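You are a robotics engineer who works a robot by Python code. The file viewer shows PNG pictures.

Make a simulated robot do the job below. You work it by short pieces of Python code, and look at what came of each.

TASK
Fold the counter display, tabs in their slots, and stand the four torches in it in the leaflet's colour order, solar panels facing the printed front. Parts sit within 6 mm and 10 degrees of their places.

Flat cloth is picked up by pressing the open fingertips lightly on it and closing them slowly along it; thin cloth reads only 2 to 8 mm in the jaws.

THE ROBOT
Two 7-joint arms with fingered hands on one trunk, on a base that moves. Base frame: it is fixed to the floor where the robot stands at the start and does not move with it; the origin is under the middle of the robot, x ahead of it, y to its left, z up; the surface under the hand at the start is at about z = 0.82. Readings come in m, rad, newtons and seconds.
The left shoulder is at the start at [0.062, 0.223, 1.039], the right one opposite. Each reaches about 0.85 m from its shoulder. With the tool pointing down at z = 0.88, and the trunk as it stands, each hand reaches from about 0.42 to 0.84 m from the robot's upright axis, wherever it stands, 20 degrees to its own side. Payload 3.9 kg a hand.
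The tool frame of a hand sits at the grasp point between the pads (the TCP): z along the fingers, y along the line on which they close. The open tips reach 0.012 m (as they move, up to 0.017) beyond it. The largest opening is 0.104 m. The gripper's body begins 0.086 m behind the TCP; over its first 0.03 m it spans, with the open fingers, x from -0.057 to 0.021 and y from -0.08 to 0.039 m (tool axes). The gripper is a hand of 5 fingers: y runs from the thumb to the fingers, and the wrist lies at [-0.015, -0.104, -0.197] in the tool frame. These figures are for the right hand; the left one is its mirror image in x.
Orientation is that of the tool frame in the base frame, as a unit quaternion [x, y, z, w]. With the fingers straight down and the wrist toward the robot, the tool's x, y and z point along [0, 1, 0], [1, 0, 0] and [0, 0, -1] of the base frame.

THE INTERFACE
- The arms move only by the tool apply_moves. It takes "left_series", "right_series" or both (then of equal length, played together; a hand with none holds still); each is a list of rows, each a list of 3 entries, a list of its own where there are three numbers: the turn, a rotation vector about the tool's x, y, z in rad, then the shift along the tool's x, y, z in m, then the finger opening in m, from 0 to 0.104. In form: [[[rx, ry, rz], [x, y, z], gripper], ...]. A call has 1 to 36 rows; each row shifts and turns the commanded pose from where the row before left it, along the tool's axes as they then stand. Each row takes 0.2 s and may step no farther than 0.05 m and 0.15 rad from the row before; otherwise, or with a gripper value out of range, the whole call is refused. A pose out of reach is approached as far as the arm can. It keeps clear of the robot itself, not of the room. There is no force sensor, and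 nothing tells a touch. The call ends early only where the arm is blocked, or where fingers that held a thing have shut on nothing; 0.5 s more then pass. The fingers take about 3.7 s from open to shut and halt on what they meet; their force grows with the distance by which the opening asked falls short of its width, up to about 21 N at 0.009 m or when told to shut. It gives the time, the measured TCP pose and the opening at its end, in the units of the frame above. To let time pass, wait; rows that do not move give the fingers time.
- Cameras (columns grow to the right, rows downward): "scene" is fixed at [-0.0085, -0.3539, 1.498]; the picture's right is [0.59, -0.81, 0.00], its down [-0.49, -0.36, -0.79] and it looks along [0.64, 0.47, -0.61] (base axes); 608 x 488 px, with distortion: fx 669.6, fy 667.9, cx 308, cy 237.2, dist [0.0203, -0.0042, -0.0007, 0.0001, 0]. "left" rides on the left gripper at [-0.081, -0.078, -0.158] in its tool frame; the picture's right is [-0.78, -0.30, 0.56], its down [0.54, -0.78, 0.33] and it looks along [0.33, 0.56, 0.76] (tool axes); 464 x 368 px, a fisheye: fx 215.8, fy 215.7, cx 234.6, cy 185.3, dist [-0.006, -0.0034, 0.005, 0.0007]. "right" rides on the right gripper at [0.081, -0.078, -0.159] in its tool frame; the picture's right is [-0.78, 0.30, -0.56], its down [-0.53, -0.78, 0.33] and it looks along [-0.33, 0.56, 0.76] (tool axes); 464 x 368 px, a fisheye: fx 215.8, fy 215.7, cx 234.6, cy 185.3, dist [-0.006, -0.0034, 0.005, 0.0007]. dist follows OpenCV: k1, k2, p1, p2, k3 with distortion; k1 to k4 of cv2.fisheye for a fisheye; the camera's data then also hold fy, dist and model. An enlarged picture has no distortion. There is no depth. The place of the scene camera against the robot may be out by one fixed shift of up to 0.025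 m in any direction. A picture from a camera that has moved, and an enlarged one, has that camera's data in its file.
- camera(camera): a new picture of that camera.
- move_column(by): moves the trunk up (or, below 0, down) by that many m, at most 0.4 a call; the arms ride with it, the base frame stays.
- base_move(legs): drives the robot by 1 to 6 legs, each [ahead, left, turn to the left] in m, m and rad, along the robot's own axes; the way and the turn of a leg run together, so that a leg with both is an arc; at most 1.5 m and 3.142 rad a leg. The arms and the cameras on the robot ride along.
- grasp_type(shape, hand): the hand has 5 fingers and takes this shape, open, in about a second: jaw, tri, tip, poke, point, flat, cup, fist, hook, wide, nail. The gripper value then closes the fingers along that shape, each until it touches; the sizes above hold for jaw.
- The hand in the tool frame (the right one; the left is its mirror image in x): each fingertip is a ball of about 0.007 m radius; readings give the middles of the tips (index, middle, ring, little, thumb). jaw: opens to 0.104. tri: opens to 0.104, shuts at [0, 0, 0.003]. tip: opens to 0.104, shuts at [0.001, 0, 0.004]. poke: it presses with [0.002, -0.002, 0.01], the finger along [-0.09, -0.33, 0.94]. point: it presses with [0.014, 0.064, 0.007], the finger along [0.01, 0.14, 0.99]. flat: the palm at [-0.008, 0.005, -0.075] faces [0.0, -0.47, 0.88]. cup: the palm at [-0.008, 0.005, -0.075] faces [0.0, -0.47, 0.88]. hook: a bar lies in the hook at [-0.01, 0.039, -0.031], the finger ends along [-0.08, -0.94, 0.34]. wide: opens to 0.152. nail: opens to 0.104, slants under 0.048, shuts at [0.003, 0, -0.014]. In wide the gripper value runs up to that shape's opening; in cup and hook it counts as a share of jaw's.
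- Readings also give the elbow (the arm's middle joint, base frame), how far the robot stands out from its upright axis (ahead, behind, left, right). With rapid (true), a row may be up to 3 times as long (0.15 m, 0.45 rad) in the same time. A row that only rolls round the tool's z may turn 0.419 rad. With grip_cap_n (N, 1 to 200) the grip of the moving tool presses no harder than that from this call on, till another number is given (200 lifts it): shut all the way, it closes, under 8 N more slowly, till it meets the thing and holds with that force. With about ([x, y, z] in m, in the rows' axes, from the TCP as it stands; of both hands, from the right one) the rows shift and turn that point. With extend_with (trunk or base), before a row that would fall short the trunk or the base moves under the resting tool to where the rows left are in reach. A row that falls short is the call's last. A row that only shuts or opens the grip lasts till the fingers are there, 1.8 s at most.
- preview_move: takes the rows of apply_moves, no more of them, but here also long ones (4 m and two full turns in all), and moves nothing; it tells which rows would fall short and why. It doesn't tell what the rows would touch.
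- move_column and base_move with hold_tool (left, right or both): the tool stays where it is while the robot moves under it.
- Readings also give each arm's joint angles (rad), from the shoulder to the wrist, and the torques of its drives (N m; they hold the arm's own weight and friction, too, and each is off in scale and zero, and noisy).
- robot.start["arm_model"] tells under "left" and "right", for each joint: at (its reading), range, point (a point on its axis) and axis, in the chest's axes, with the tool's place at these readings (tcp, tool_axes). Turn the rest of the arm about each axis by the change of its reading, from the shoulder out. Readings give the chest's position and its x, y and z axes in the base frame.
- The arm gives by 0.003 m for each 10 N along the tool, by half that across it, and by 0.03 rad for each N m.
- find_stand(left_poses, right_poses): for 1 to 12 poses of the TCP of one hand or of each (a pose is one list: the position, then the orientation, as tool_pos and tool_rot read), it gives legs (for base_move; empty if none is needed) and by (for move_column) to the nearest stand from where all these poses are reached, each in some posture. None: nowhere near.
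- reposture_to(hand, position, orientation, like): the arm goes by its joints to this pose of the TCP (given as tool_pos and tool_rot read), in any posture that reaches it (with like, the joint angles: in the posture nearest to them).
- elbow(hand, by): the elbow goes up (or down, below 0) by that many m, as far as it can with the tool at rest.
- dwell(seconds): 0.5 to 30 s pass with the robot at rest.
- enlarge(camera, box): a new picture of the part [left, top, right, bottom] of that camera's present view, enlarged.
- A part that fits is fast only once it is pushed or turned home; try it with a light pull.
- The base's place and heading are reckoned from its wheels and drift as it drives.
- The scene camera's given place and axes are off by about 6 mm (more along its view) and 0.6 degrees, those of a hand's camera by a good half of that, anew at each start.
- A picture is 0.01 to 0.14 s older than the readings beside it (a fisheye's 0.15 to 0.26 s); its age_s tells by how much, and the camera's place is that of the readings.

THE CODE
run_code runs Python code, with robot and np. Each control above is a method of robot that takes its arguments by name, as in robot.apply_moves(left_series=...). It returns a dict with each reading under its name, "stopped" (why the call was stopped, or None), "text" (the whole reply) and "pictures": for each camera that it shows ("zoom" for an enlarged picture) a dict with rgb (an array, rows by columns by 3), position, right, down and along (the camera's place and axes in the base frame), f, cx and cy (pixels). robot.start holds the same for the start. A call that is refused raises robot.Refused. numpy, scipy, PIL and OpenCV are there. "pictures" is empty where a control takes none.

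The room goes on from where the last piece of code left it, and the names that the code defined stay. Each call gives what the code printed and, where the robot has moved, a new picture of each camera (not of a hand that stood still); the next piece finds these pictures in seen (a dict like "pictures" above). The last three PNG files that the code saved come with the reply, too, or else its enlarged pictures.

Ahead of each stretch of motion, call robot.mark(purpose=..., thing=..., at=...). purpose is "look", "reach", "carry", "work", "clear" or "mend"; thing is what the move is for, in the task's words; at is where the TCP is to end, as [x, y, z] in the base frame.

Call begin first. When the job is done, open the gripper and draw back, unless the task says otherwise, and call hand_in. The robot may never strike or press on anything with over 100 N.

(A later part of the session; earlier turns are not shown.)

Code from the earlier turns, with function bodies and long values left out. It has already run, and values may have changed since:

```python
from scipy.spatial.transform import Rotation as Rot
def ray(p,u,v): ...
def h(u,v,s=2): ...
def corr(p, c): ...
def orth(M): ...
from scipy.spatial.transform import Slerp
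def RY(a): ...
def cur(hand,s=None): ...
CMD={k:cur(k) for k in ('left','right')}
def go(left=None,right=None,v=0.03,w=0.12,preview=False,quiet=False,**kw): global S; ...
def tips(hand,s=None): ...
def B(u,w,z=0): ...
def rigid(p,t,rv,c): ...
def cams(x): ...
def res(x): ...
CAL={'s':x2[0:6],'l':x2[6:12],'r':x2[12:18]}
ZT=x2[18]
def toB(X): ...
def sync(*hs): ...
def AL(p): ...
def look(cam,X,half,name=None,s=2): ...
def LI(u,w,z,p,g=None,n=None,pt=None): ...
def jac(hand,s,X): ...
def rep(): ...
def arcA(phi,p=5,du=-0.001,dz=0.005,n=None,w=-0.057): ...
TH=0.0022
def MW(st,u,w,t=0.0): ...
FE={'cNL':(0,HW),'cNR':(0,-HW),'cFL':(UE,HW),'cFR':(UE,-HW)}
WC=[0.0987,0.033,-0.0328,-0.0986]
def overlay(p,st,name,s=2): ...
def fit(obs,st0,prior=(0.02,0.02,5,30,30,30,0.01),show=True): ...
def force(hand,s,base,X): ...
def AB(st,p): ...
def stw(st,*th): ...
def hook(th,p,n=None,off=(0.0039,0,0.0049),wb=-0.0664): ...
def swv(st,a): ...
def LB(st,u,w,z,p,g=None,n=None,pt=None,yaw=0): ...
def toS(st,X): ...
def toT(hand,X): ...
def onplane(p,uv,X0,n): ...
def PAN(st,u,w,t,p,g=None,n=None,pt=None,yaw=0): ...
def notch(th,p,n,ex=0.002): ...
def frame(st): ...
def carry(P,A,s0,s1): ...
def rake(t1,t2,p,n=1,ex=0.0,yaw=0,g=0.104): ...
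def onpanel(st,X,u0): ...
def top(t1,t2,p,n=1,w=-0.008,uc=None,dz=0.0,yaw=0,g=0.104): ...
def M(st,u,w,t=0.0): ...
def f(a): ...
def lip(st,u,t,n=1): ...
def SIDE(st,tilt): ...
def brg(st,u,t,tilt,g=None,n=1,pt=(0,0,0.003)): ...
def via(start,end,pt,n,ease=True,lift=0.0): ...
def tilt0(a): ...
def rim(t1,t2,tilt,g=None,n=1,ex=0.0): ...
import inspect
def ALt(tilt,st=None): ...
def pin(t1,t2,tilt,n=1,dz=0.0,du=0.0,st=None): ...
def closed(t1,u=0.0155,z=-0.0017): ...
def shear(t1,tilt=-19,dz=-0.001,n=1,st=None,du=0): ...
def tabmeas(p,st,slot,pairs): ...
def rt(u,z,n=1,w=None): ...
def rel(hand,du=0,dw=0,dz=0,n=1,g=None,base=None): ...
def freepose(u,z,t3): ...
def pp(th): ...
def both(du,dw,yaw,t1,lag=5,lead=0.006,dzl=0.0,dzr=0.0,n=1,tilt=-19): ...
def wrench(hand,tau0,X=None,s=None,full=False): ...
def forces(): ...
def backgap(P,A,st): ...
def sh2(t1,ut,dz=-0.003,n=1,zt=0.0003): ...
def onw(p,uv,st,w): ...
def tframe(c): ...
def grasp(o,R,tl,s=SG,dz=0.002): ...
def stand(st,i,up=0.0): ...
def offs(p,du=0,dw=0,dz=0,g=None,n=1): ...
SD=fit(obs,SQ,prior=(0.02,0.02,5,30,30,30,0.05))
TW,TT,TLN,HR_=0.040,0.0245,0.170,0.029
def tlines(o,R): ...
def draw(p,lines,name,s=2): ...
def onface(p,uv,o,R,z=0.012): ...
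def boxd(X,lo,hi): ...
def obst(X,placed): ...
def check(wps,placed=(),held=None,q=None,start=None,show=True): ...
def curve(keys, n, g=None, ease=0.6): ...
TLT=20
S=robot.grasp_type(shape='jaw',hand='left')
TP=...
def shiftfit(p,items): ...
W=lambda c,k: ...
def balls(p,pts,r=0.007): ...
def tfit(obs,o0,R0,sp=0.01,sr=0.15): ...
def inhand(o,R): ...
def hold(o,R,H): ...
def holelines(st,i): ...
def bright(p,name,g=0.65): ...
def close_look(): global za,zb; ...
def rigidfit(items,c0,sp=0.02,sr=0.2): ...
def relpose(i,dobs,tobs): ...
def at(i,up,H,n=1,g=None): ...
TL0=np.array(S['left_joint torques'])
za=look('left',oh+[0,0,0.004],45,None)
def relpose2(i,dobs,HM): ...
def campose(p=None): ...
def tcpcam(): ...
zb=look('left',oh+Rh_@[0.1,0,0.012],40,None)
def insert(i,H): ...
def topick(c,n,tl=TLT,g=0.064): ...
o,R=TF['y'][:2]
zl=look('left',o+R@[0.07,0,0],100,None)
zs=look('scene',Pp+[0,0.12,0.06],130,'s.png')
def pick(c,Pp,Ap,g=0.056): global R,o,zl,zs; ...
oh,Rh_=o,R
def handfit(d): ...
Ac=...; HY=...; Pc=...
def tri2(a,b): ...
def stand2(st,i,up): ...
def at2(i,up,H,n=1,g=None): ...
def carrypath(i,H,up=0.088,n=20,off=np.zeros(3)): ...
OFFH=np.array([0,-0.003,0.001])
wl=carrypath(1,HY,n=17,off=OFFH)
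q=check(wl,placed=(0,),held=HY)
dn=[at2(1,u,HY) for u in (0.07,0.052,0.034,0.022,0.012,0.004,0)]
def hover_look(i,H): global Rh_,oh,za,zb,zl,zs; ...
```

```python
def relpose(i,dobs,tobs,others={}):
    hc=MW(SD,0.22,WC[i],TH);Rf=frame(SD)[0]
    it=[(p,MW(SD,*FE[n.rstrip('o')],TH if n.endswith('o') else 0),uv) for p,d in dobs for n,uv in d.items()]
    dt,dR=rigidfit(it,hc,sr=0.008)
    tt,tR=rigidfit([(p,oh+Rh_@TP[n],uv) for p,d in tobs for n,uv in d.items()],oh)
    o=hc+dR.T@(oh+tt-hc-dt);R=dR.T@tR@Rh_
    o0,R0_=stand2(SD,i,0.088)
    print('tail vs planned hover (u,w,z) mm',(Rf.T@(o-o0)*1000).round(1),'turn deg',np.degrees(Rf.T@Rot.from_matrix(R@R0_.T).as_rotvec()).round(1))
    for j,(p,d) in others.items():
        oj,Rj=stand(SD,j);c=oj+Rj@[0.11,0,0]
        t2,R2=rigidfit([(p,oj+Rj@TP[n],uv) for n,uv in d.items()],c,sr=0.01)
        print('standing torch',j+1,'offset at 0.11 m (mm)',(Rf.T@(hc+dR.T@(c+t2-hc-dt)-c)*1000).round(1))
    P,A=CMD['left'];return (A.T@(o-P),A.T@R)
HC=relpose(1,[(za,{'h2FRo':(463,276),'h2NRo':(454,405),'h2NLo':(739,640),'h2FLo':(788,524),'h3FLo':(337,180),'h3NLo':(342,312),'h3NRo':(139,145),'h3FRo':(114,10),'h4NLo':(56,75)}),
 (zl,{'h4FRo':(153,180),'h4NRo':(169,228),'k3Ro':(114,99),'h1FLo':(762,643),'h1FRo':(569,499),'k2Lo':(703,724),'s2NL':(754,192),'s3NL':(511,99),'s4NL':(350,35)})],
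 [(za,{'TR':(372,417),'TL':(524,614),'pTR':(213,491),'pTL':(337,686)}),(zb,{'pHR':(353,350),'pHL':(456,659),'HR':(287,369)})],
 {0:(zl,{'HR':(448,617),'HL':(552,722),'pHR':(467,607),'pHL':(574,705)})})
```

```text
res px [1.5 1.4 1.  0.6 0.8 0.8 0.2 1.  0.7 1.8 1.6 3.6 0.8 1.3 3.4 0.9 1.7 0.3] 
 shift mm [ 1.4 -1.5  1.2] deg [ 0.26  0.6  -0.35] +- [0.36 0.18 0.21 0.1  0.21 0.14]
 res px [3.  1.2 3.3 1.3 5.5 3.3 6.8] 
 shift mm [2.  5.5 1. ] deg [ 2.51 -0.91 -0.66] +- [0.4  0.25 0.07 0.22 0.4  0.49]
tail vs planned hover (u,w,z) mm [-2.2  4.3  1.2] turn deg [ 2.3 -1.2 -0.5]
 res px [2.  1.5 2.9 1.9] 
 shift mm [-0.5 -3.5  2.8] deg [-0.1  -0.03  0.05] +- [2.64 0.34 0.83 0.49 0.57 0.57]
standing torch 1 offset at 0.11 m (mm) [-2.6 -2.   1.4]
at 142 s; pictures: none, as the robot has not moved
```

```python
HC=relpose(1,[(za,{'h2FRo':(463,276),'h2NRo':(454,405),'h2NLo':(739,640),'h2FLo':(788,524),'h3FLo':(337,180),'h3NLo':(342,312),'h3NRo':(139,145),'h3FRo':(114,10),'h4NLo':(56,75)}),
 (zl,{'h4FRo':(153,180),'h4NRo':(169,228),'k3Ro':(114,99),'h1FLo':(762,643),'h1FRo':(569,499),'k2Lo':(703,724),'s2NL':(754,192),'s3NL':(511,99),'s4NL':(350,35)})],
 [(za,{'TR':(372,417),'TL':(524,614),'pTR':(213,491),'pTL':(337,686)}),(zb,{'pHR':(353,350),'pHL':(456,659)})])
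r=go([at2(1,0.082,HC),at2(1,0.076,HC)])
def rim_look(i):
    global za,zb,oh,Rh_,TL0
    TL0=np.array(S['left_joint torques']);oh,Rh_=stand2(SD,i,0.076)
    za=look('left',oh+[0,-0.005,0.002],48,None);bright(za,'a.png',0.8)
    zb=look('left',oh+Rh_@[0.1,0,0.012],40,None);bright(zb,'b.png',0.8)
rim_look(1)
```

```text
res px [1.5 1.4 1.  0.6 0.8 0.8 0.2 1.  0.7 1.8 1.6 3.6 0.8 1.3 3.4 0.9 1.7 0.3] 
 shift mm [ 1.4 -1.5  1.2] deg [ 0.26  0.6  -0.35] +- [0.36 0.18 0.21 0.1  0.21 0.14]
 res px [1.5 1.2 3.7 1.8 0.2 0.7] 
 shift mm [2.5 5.1 1.3] deg [ 1.83 -2.12 -1.08] +- [0.38 0.25 0.08 0.24 0.45 0.52]
tail vs planned hover (u,w,z) mm [-1.7  4.   1.4] turn deg [ 1.7 -2.4 -0.9]
t 144.1
left pos [0.563  0.31   0.9908] err mm [-0.2  0.6 -0.6] rot err [ 0.06 -0.22 -0.13] grip 0.0337 
  q [1.297, 1.698, -0.965, 2.258, 1.915, -0.442, -1.772] tau [4.85, 5.3, 7.72, -0.45, 0.17, 1.27, 0.07]
at 144 s; pictures: scene, left, a.png, b.png
```

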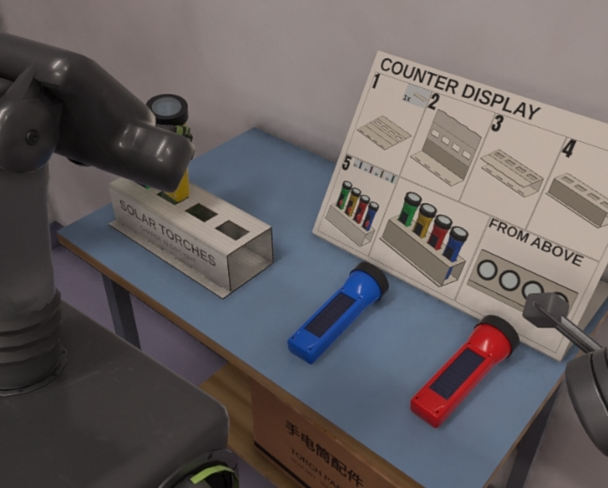

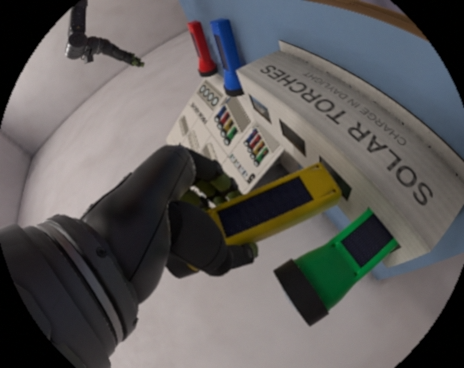

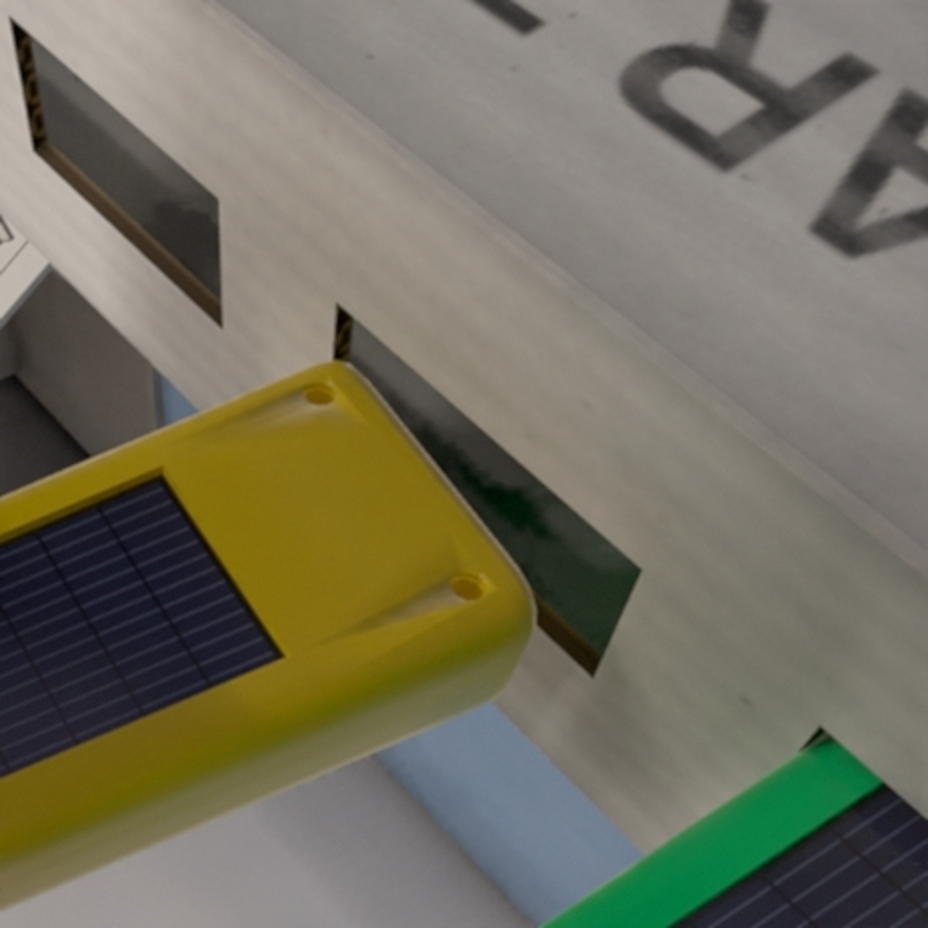

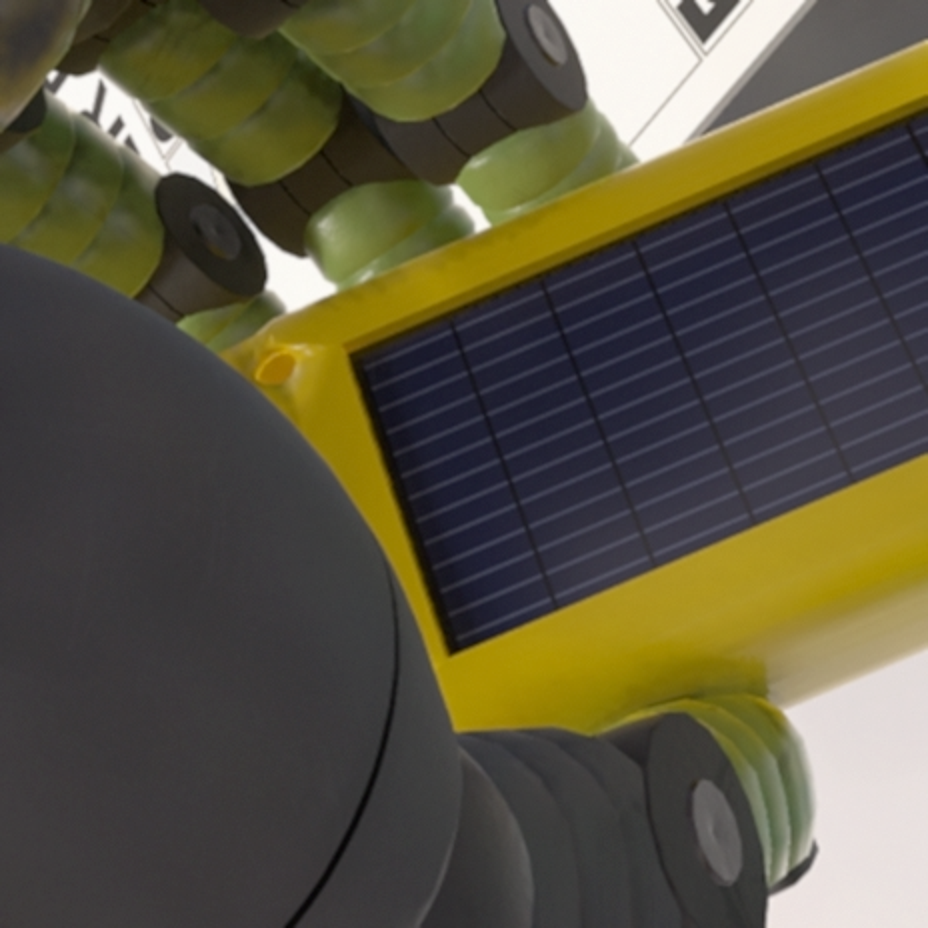

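```python
src=inspect.getsource(relpose).replace("others={}","others={},up=0.088").replace("stand2(SD,i,0.088)","stand2(SD,i,up)");exec(src)
HC2=relpose(1,[(za,{'h2FRo':(337,302),'h2NLo':(594,679),'h2FLo':(642,571),'h3FLo':(219,198),'h3NLo':(222,329),'h3NRo':(33,151),'h3FRo':(9,16),'h1FRo':(820,725)})],
 [(za,{'TR':(319,396),'TL':(467,587),'pTR':(161,467),'pTL':(286,657)}),(zb,{'pHR':(342,348),'pHL':(446,657)})],up=0.076)
P,A=CMD['left']
zs=look('scene',oh+[0,-0.02,0.03],60,None);draw(zs,tlines(P+A@HC2[0],A@HC2[1])+holelines(SD,1)+holelines(SD,2),'s.png')
```

```text
res px [0.8 1.5 2.1 0.9 0.6 0.5 1.  2.1] 
 shift mm [ 2.1 -2.1  1.9] deg [ 0.23  0.54 -0.29] +- [0.49 0.23 0.26 0.14 0.27 0.22]
 res px [1.5 1.  1.5 0.8 0.3 0.3] 
 shift mm [ 5.5 -2.1  1.6] deg [ 0.04 -0.81 -0.46] +- [0.37 0.24 0.08 0.24 0.45 0.52]
tail vs planned hover (u,w,z) mm [ 3.4  0.2 -0.3] turn deg [-0.1 -1.4 -0.2]
at 144 s; pictures: s.png
```

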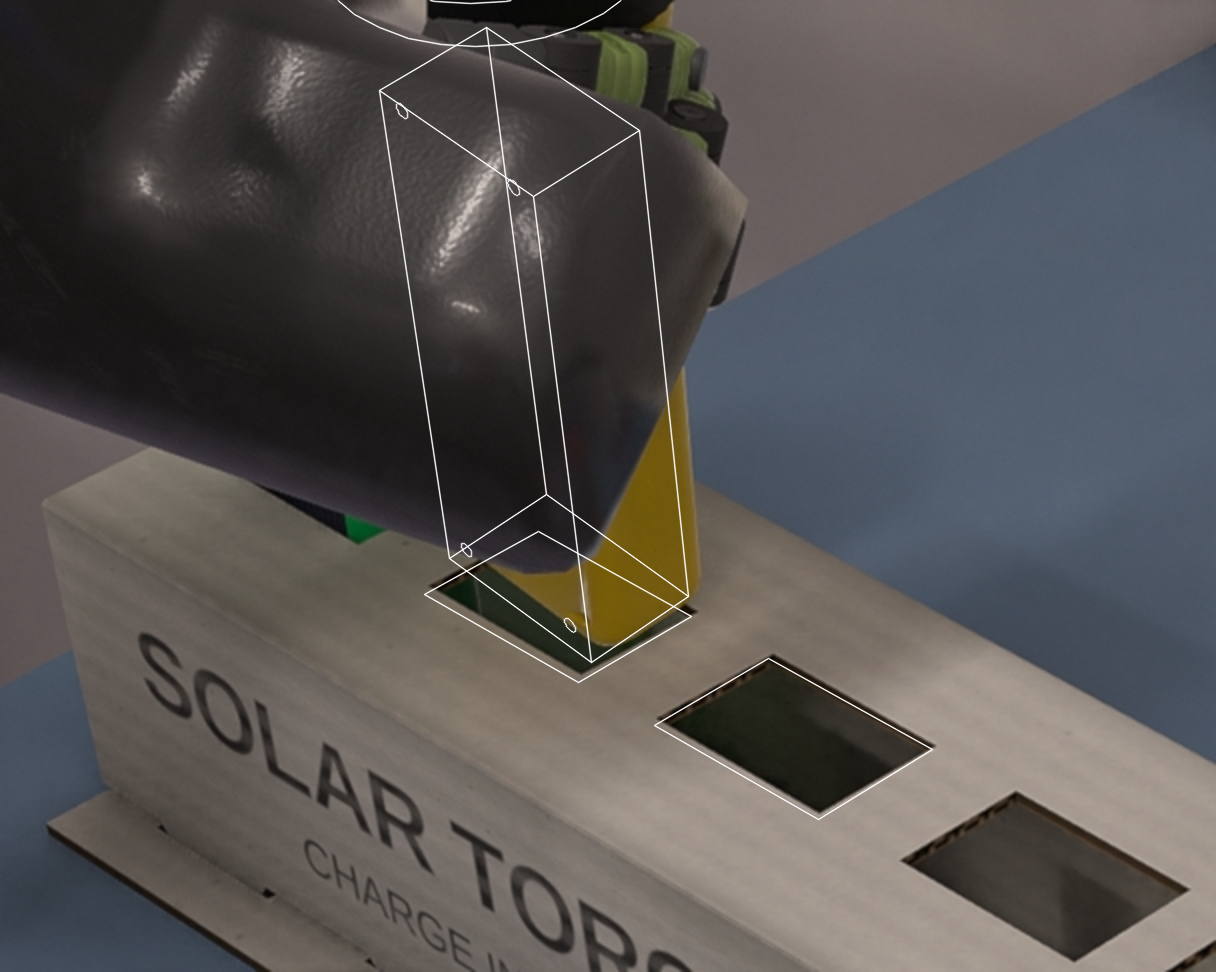

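```python
zs=look('scene',oh+[0,-0.03,0.01],40,None);bright(zs,'s.png',0.8)
```

```text
at 144 s; pictures: s.png
```

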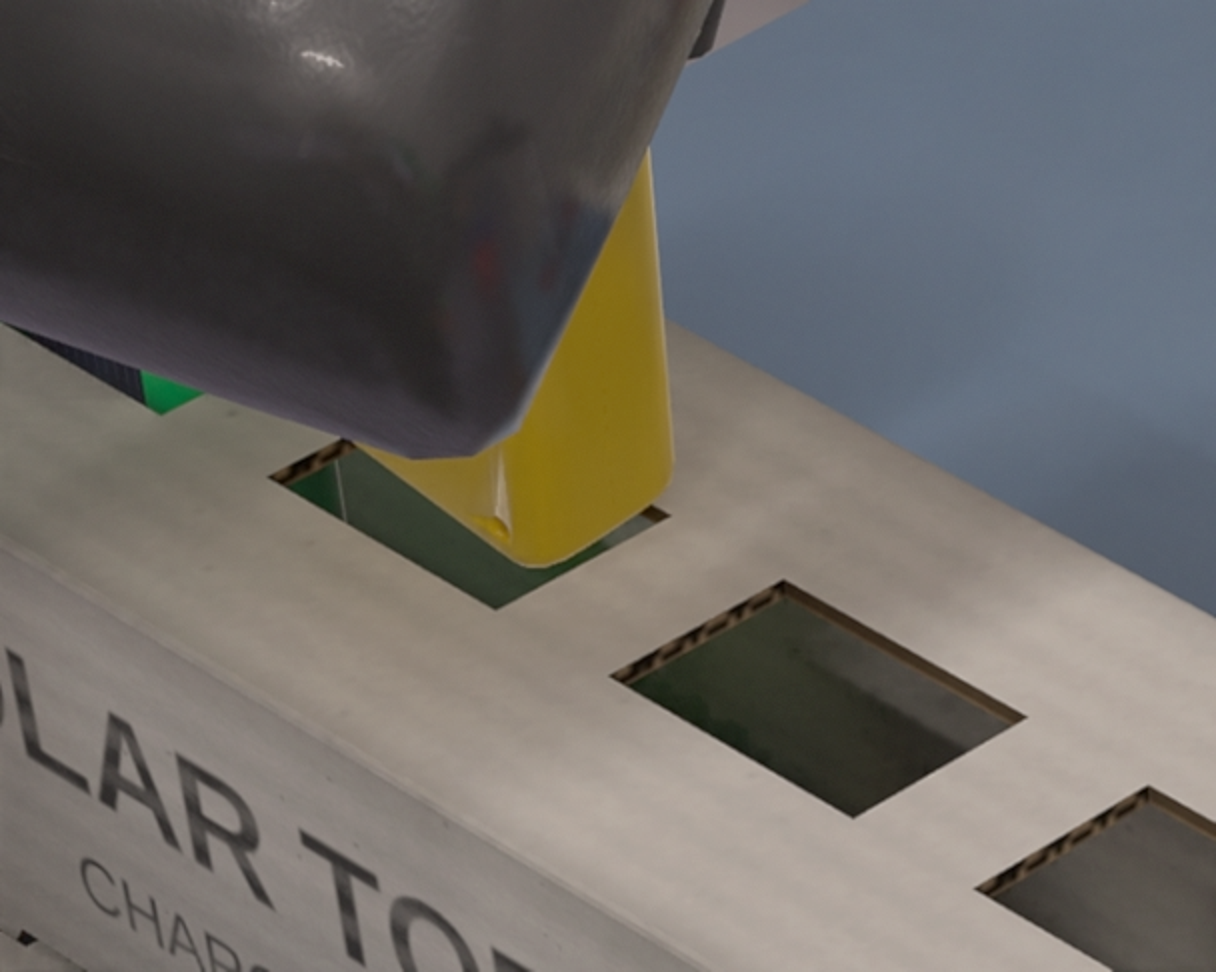

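```python
import inspect
print(FE.keys())
P,A=cur('left');print(P,A)
hc=MW(SD,0.22,WC[1],0);print(hc)
zs=look('scene',hc+[0,0,0.01],45,None);bright(zs,'s.png',0.8)
za=look('left',hc+[0,-0.005,0.006],48,None);bright(za,'a.png',0.8)
```

```text
dict_keys(['cNL', 'cNR', 'cFL', 'cFR', 'h1NL', 's1NL', 'h1NR', 's1NR', 'h1FL', 's1FL', 'h1FR', 's1FR', 'h2NL', 's2NL', 'h2NR', 's2NR', 'h2FL', 's2FL', 'h2FR', 's2FR', 'h3NL', 's3NL', 'h3NR', 's3NR', 'h3FL', 's3FL', 'h3FR', 's3FR', 'h4NL', 's4NL', 'h4NR', 's4NR', 'h4FL', 's4FL', 'h4FR', 's4FR', 'k1L', 'k1R', 'k2L', 'k2R', 'k3L', 'k3R'])
[0.563  0.31   0.9908] [[ 0.2841 -0.0551  0.9572]
 [-0.1974 -0.9803  0.0022]
 [ 0.9382 -0.1896 -0.2894]]
[0.5654 0.3278 0.8897]
at 144 s; pictures: s.png, a.png
```

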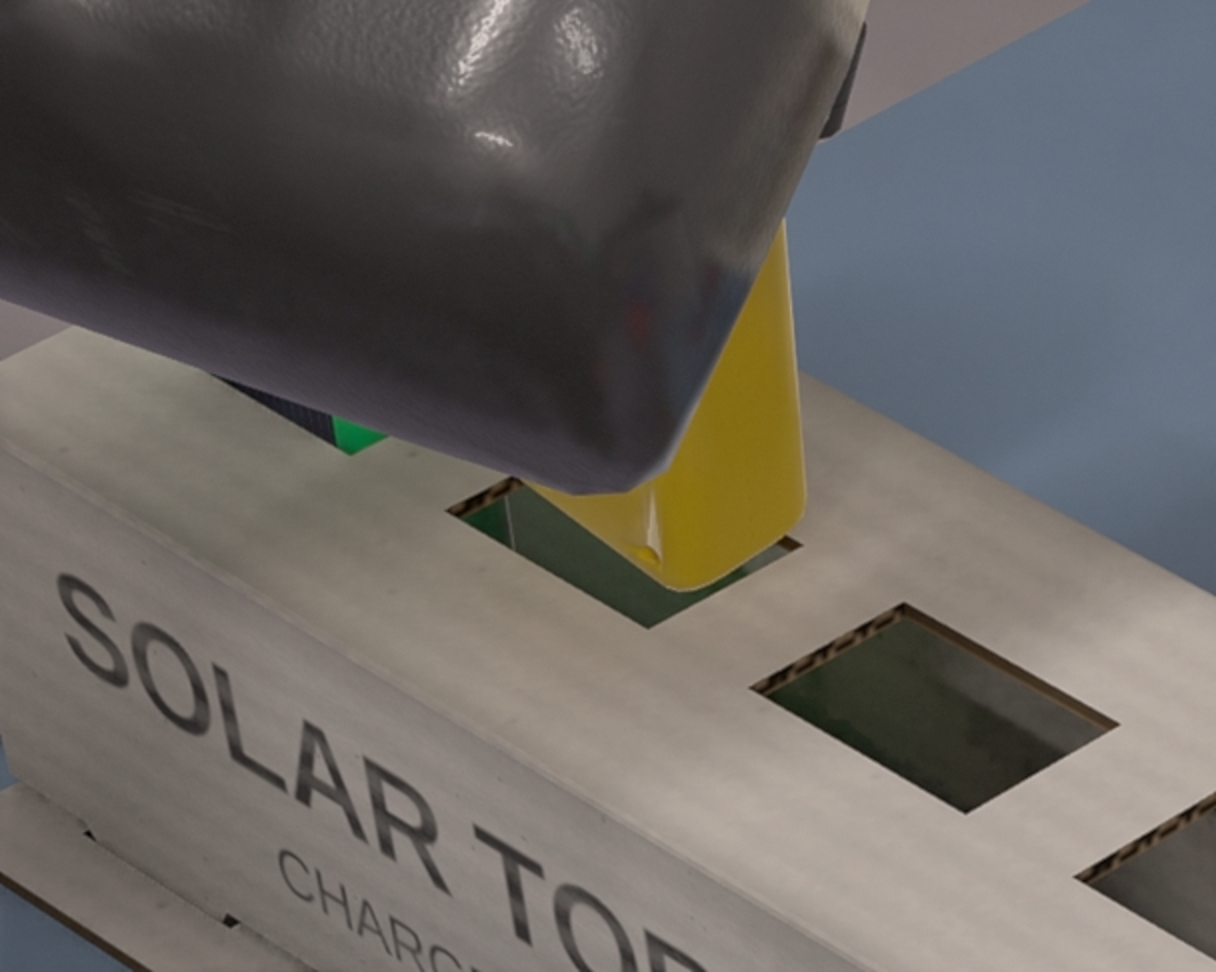

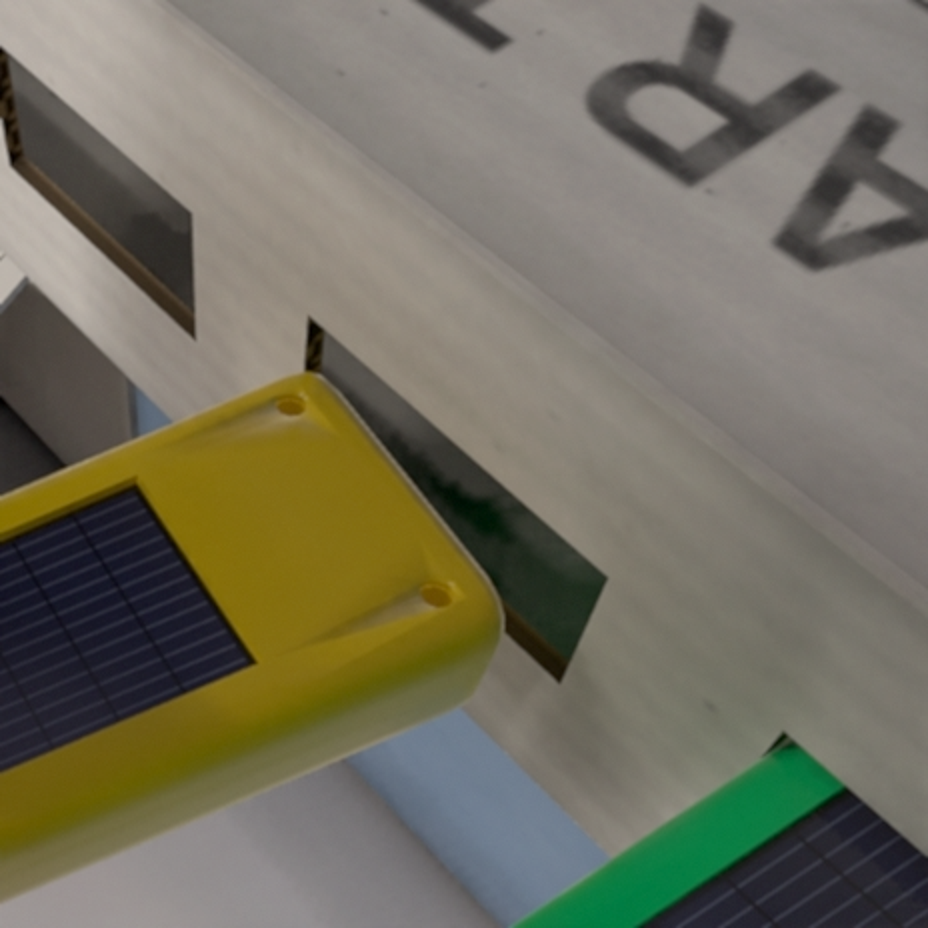

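```python
def hp(n): return MW(SD,*FE[n],TH)
so={'h2FL':(447,512),'h2FR':(648,629),'h2NR':(803,545),'h3FL':(750,688),'h3NL':(904,603),'h3NR':(1119,725),'h3FR':(967,813),'h4FL':(1074,878)}
lo={'h2FR':(309,317),'h2FL':(607,578),'h2NL':(560,683),'h3FL':(192,212),'h3NL':(196,338),'h3NR':(10,166),'h1FR':(783,733)}
def dray(p,obs,uv,c0,sp=0.004,sr=0.01):
    t,Rr=rigidfit([(p,hp(n),v) for n,v in obs.items()],c0,sp,sr)
    c,d=ray(p,*h(*uv));return c0+Rr.T@(c-c0-t),Rr.T@d
a=dray(zs,so,(647,556),hc);b=dray(za,lo,(291,406),hc)
X,e=tri2(b,a);print(toS(SD,X),e,toS(SD,tri2(a,b)[0]))
for H_ in (HC,HC2):
    P,A=CMD['left'];o_,R_=P+A@H_[0],A@H_[1];print(toS(SD,o_+R_@TP['TR']))
o_,R_=stand2(SD,1,0.076);print('want',toS(SD,o_+R_@TP['TR']))
print([ (n,toS(SD,hp(n))) for n in ('h2FL','h2FR','h2NL','h2NR')],TW,TT)
print(np.degrees(np.arccos(a[1]@b[1])))
```

```text
res px [0.4 1.3 0.5 0.5 1.2 1.  1.7 0.5] 
 shift mm [ 1.6 -0.   0.4] deg [-0.02  0.8  -0.57] +- [1.54 1.83 1.61 0.19 0.32 0.16]
 res px [1.2 0.6 1.  0.4 2.  0.9 0.6] 
 shift mm [ 2.6 -2.3  1.6] deg [ 0.24  0.85 -0.55] +- [0.54 0.25 0.28 0.15 0.32 0.23]
[0.0506 0.0166 0.0776] 0.00017649624395668523 [0.0505 0.0166 0.0774]
[0.0464 0.0168 0.0786]
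[0.0496 0.017  0.078 ]
want [0.0464 0.0168 0.0786]
[('h2FL', array([0.045 , 0.0552, 0.0703])), ('h2FR', array([0.045 , 0.0108, 0.0703])), ('h2NL', array([0.0734, 0.0552, 0.0703])), ('h2NR', array([0.0734, 0.0108, 0.0703]))] 0.04 0.0245
69.3123537271692
at 144 s; pictures: none, as the robot has not moved
```

```python
P,A=CMD['left'];Rf=frame(SD)[0]
R3=Rf@Rot.from_rotvec(np.radians([0,1.0,0])).as_matrix()@Rf.T@A@HC2[1];o3=X-R3@TP['TR']
HC3=(A.T@(o3-P),A.T@R3)
def dcam(p,obs,c0,sp=0.004,sr=0.01):
    t,Rr=rigidfit([(p,hp(n),v) for n,v in obs.items()],c0,sp,sr)
    q=dict(p);q['position']=c0+Rr.T@(np.array(p['position'])-c0-t)
    for k in ('right','down','along'): q[k]=Rr.T@np.array(p[k])
    return q
qs=dcam(zs,so,hc);ql=dcam(za,lo,hc)
draw(qs,tlines(o3,R3)+holelines(SD,1),'s.png');draw(ql,tlines(o3,R3)+holelines(SD,1),'a.png')
print(np.degrees(Rot.from_matrix(Rf.T@R3@RY(-90).T).as_rotvec()))
```

```text
res px [0.4 1.3 0.5 0.5 1.2 1.  1.7 0.5] 
 shift mm [ 1.6 -0.   0.4] deg [-0.02  0.8  -0.57] +- [1.54 1.83 1.61 0.19 0.32 0.16]
 res px [1.2 0.6 1.  0.4 2.  0.9 0.6] 
 shift mm [ 2.6 -2.3  1.6] deg [ 0.24  0.85 -0.55] +- [0.54 0.25 0.28 0.15 0.32 0.23]
[ 8.8918 -4.8683 -0.1292]
at 144 s; pictures: s.png, a.png
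```

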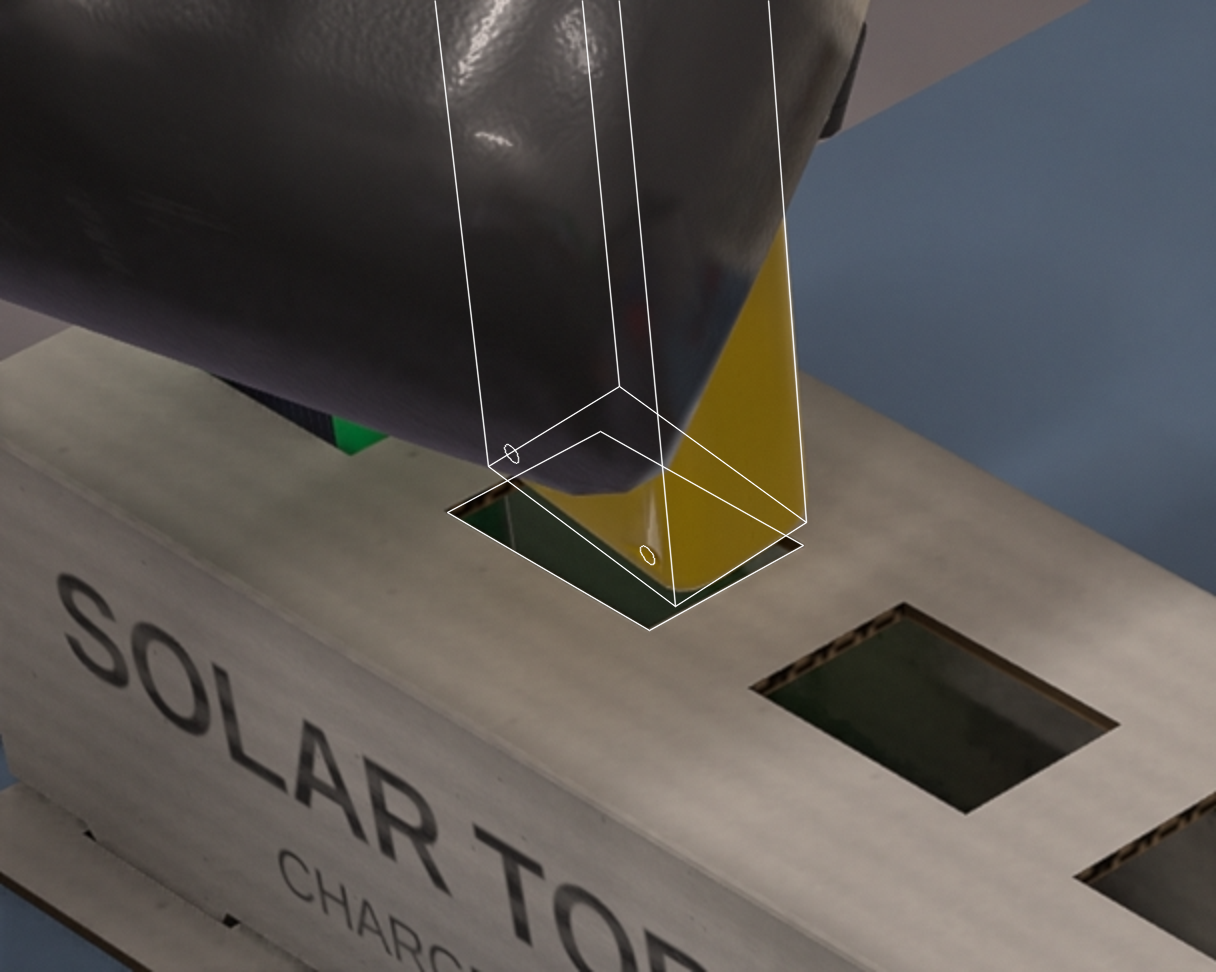

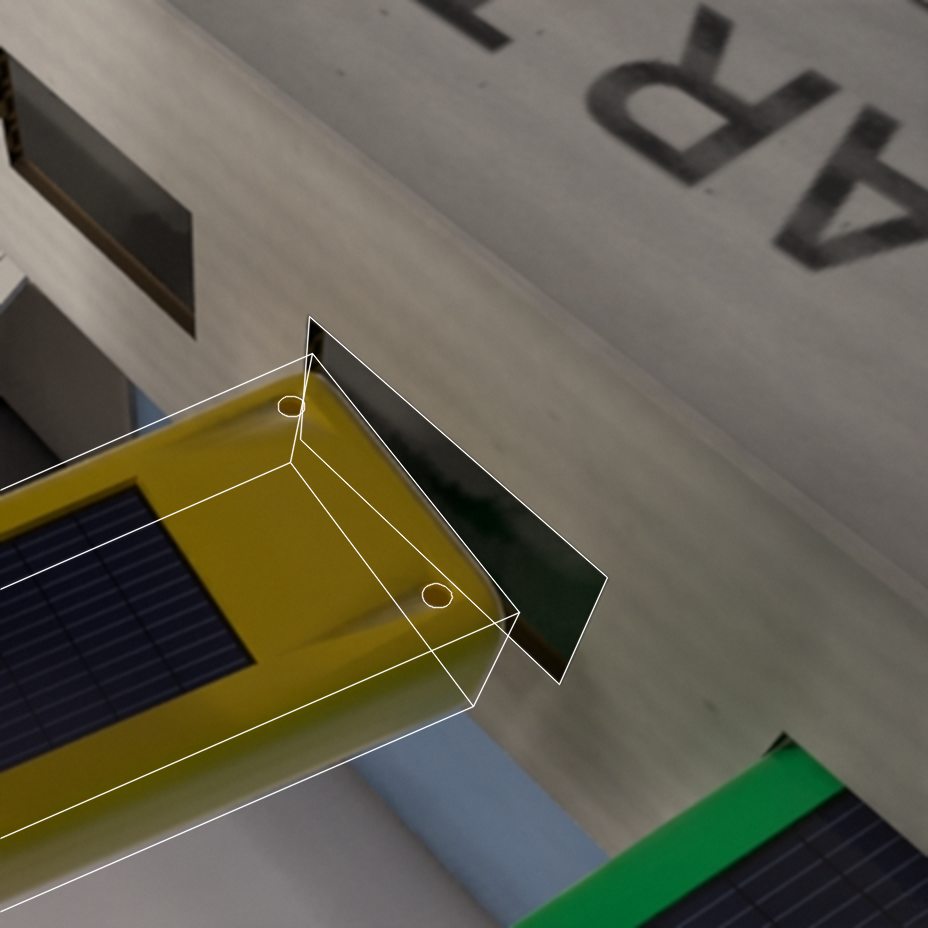

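```python
o3b=o3+Rf@[0.0005,0,0];HC3=(A.T@(o3b-P),A.T@R3)
robot.mark(purpose='carry',thing='yellow torch',at=list(at2(1,0.0005,HC3)[0]))
TL0=np.array(S['left_joint torques'])
r=go([at2(1,0.0755,HC3),at2(1,0.0745,HC3),at2(1,0.069,HC3)])
print(wrench('left',TL0)[0])
zs=look('scene',hc+[0,0,0.01],45,None);bright(zs,'s.png',0.8)
za=look('left',hc+[0,-0.005,0.006],48,None);bright(za,'a.png',0.8)
```

```text
t 145.1
left pos [0.5585 0.3098 0.9854] err mm [-1.1 -0.9 -0.1] rot err [ 0.03  0.1  -0.32] grip 0.0334 
  q [1.29, 1.712, -0.977, 2.265, 1.932, -0.433, -1.792] tau [4.38, 5.84, 7.55, -0.28, 0.21, 1.33, 0.06]
[-1.7657  0.8469 -0.3549]
at 145 s; pictures: scene, left, s.png, a.png
```

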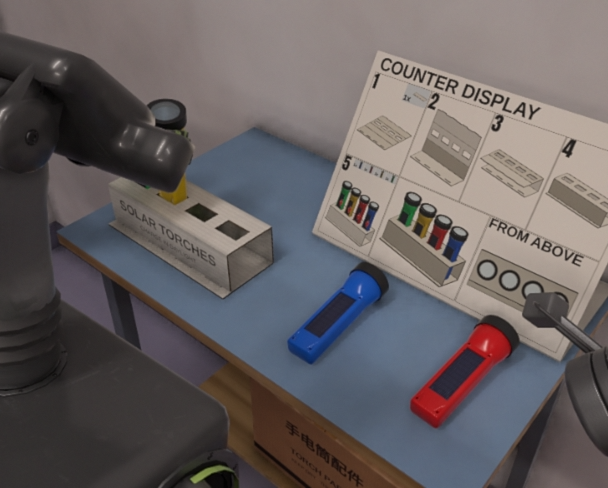

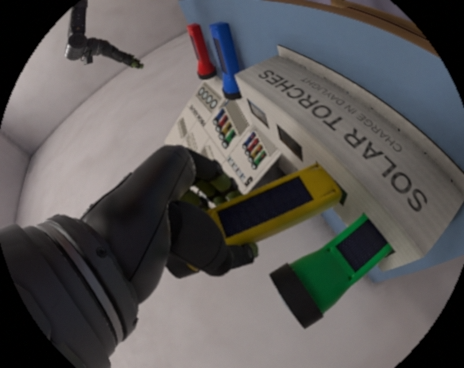

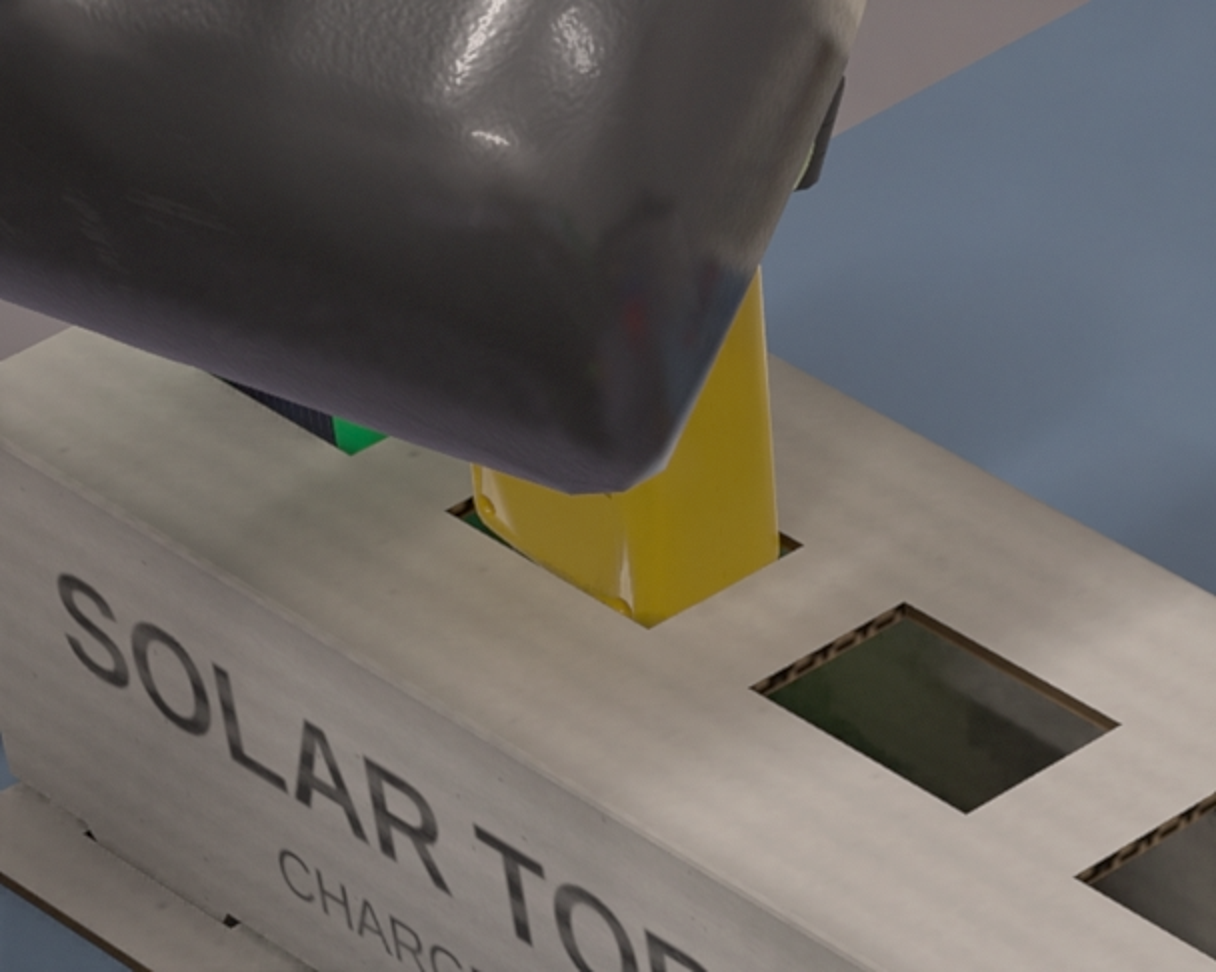

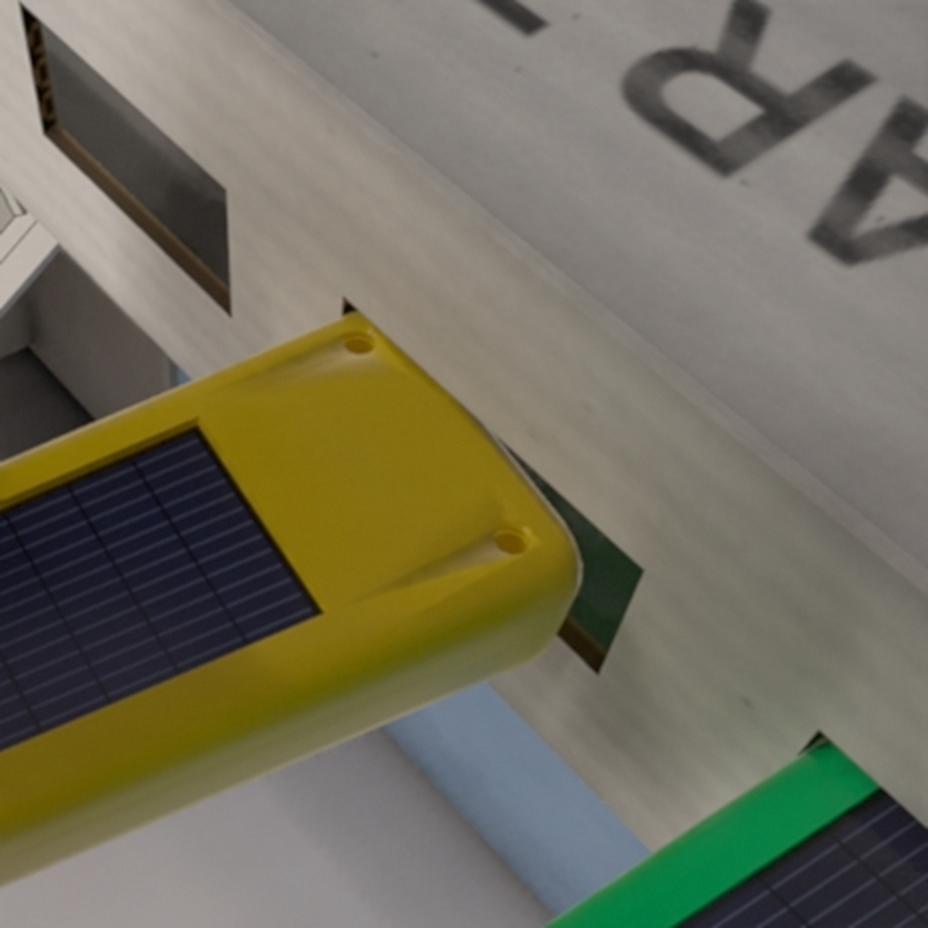

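```python
wl=[at2(1,u,HC3) for u in (0.062,0.05,0.036,0.026,0.018,0.011,0.005)]
check(wl,placed=(0,),held=HC3)
r=go(wl,preview=True)
```

```text
7 rows; max step 0.014 0.047 dq 0.12 ik err 0.0 q [ 1.31  1.67 -1.24  2.12  2.42 -0.34 -2.29] elbow [0.12 0.55 1.05] 
  near: {('hand', 't0'): (np.float64(0.03), 6), ('torch', 'disp'): (np.float64(-0.022), 5), ('torch', 't0'): (np.float64(0.005), 6), ('hand', 'disp'): (np.float64(0.039), 6)}
7 rows; every row is in reach
left fingertips at the last pose, as now bent (base frame): [[0.568, 0.302, 0.914], [0.574, 0.301, 0.93], [0.577, 0.303, 0.947], [0.57, 0.297, 0.965], [0.572, 0.352, 0.922]]
at 145 s; pictures: scene
```

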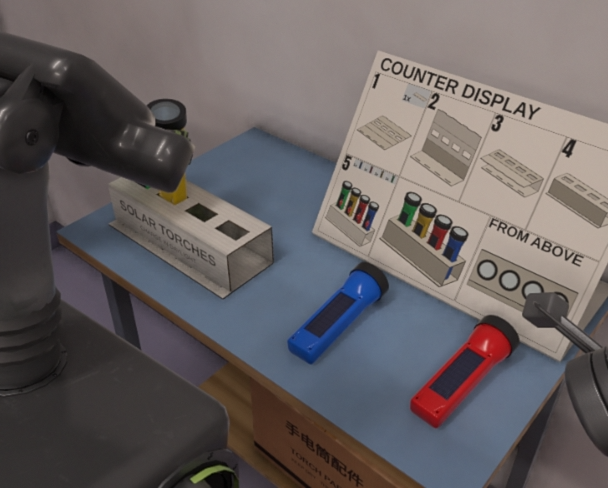

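```python
r=go(wl)
print(wrench('left',TL0)[0]);TL1=np.array(S['left_joint torques'])
zs=look('scene',hc+[0,0,0.02],75,None);bright(zs,'s.png',0.8)
za=look('left',hc+[0,0.02,0.03],100,None);bright(za,'a.png',0.8)
```

```text
t 147.1
left pos [0.5662 0.3248 0.9212] err mm [-1.8 -0.2 -1.9] rot err [0.24 0.02 0.  ] grip 0.0334 
  q [1.302, 1.698, -1.223, 2.169, 2.381, -0.326, -2.255] tau [5.53, 5.04, 7.59, 0.4, 0.38, 0.69, 0.05]
[-2.1845 -0.9957  1.0631]
at 147 s; pictures: scene, left, s.png, a.png
```

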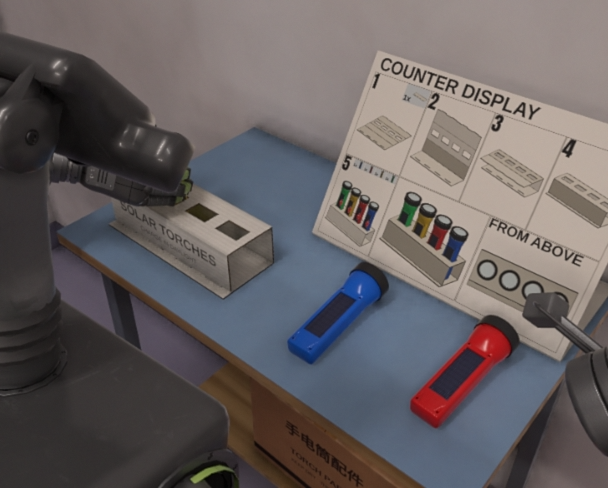

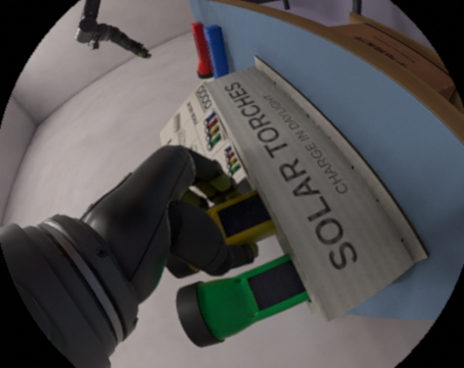

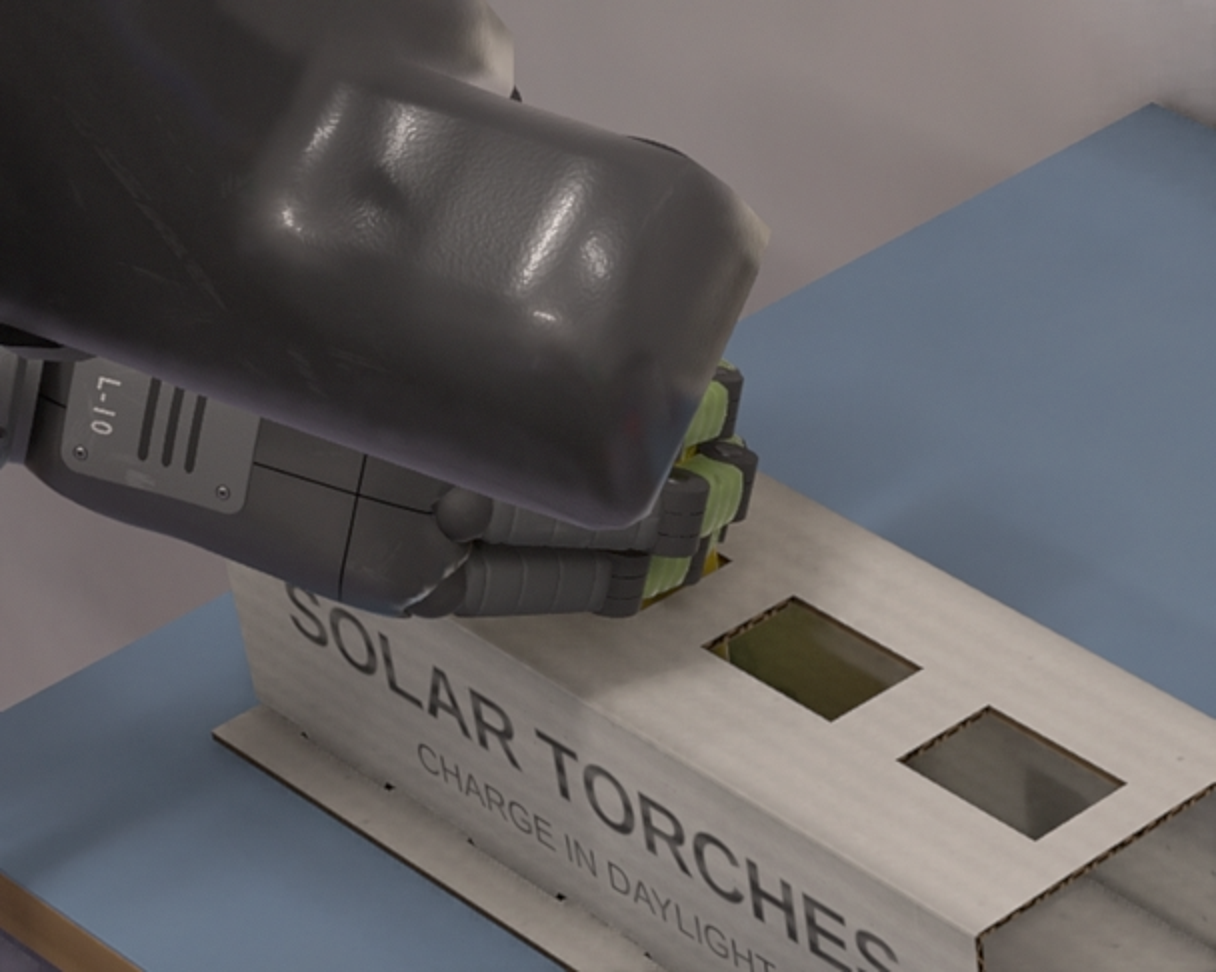

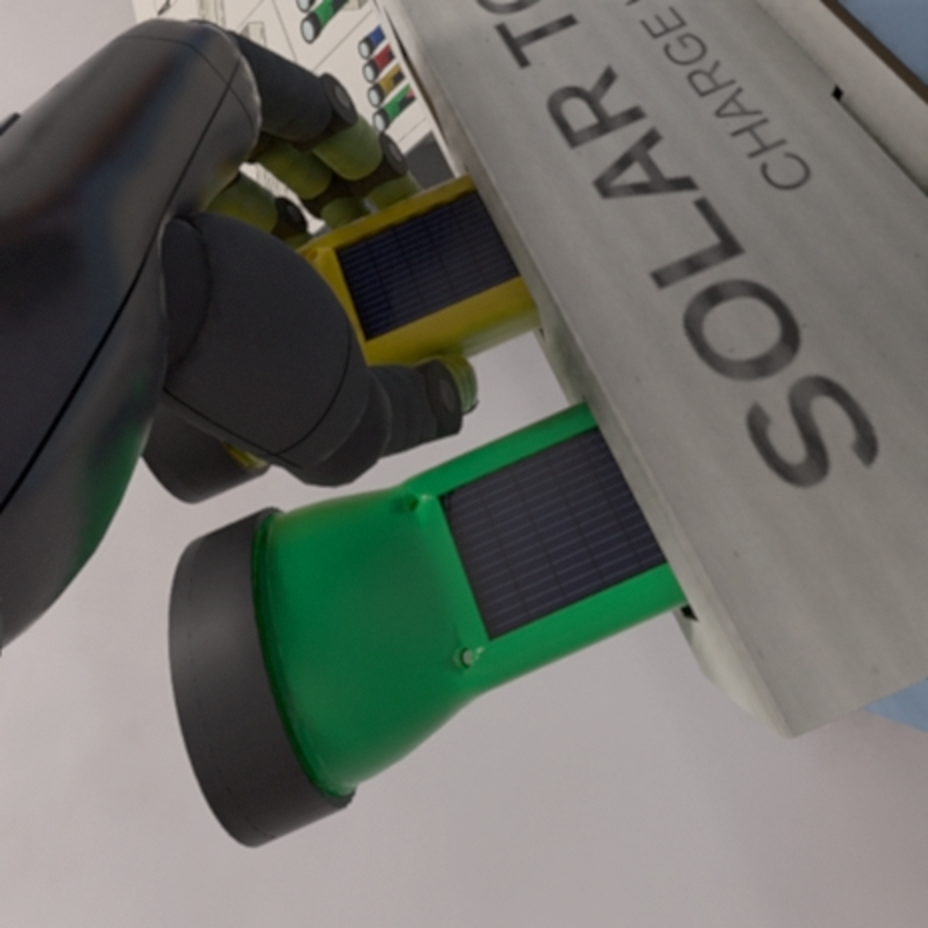

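```python
r=go([at2(1,0.0015,HC3)])
print(wrench('left',TL1)[0])
P,A=CMD['left']
robot.mark(purpose='clear',thing='yellow torch',at=list(P+Rf@[-0.052,-0.008,0.014]))
r=go([(None,None,0.049,1)])
print(S['left_fingertips'])
zs=look('scene',hc+[0,0,0.02],75,None);bright(zs,'s.png',0.8)
za=look('left',hc+[0,0.02,0.03],100,None);bright(za,'a.png',0.8)
```

```text
t 147.5
left pos [0.5673 0.3259 0.9191] err mm [-0.8  0.7 -0.5] rot err [ 0.19  0.12 -0.09] grip 0.0334 
  q [1.304, 1.695, -1.236, 2.162, 2.403, -0.328, -2.276] tau [4.85, 4.91, 7.06, 0.67, 0.37, 0.45, 0.16]
[-0.5524 -0.301  -1.2441]
t 148.7
left pos [0.567  0.3258 0.9187] err mm [-1.1  0.6 -0.9] rot err [ 0.17  0.28 -0.25] grip 0.0482 
  q [1.304, 1.695, -1.236, 2.162, 2.402, -0.328, -2.272] tau [4.92, 5.77, 7.44, 0.65, 0.34, 0.71, 0.12]
[[-0.0058, 0.0319, 0.0037], [0.0111, 0.0306, 0.0039], [0.0278, 0.0306, 0.0004], [0.0421, 0.0333, -0.0125], [-0.0014, -0.0334, 0.003]]
at 149 s; pictures: scene, left, s.png, a.png
```

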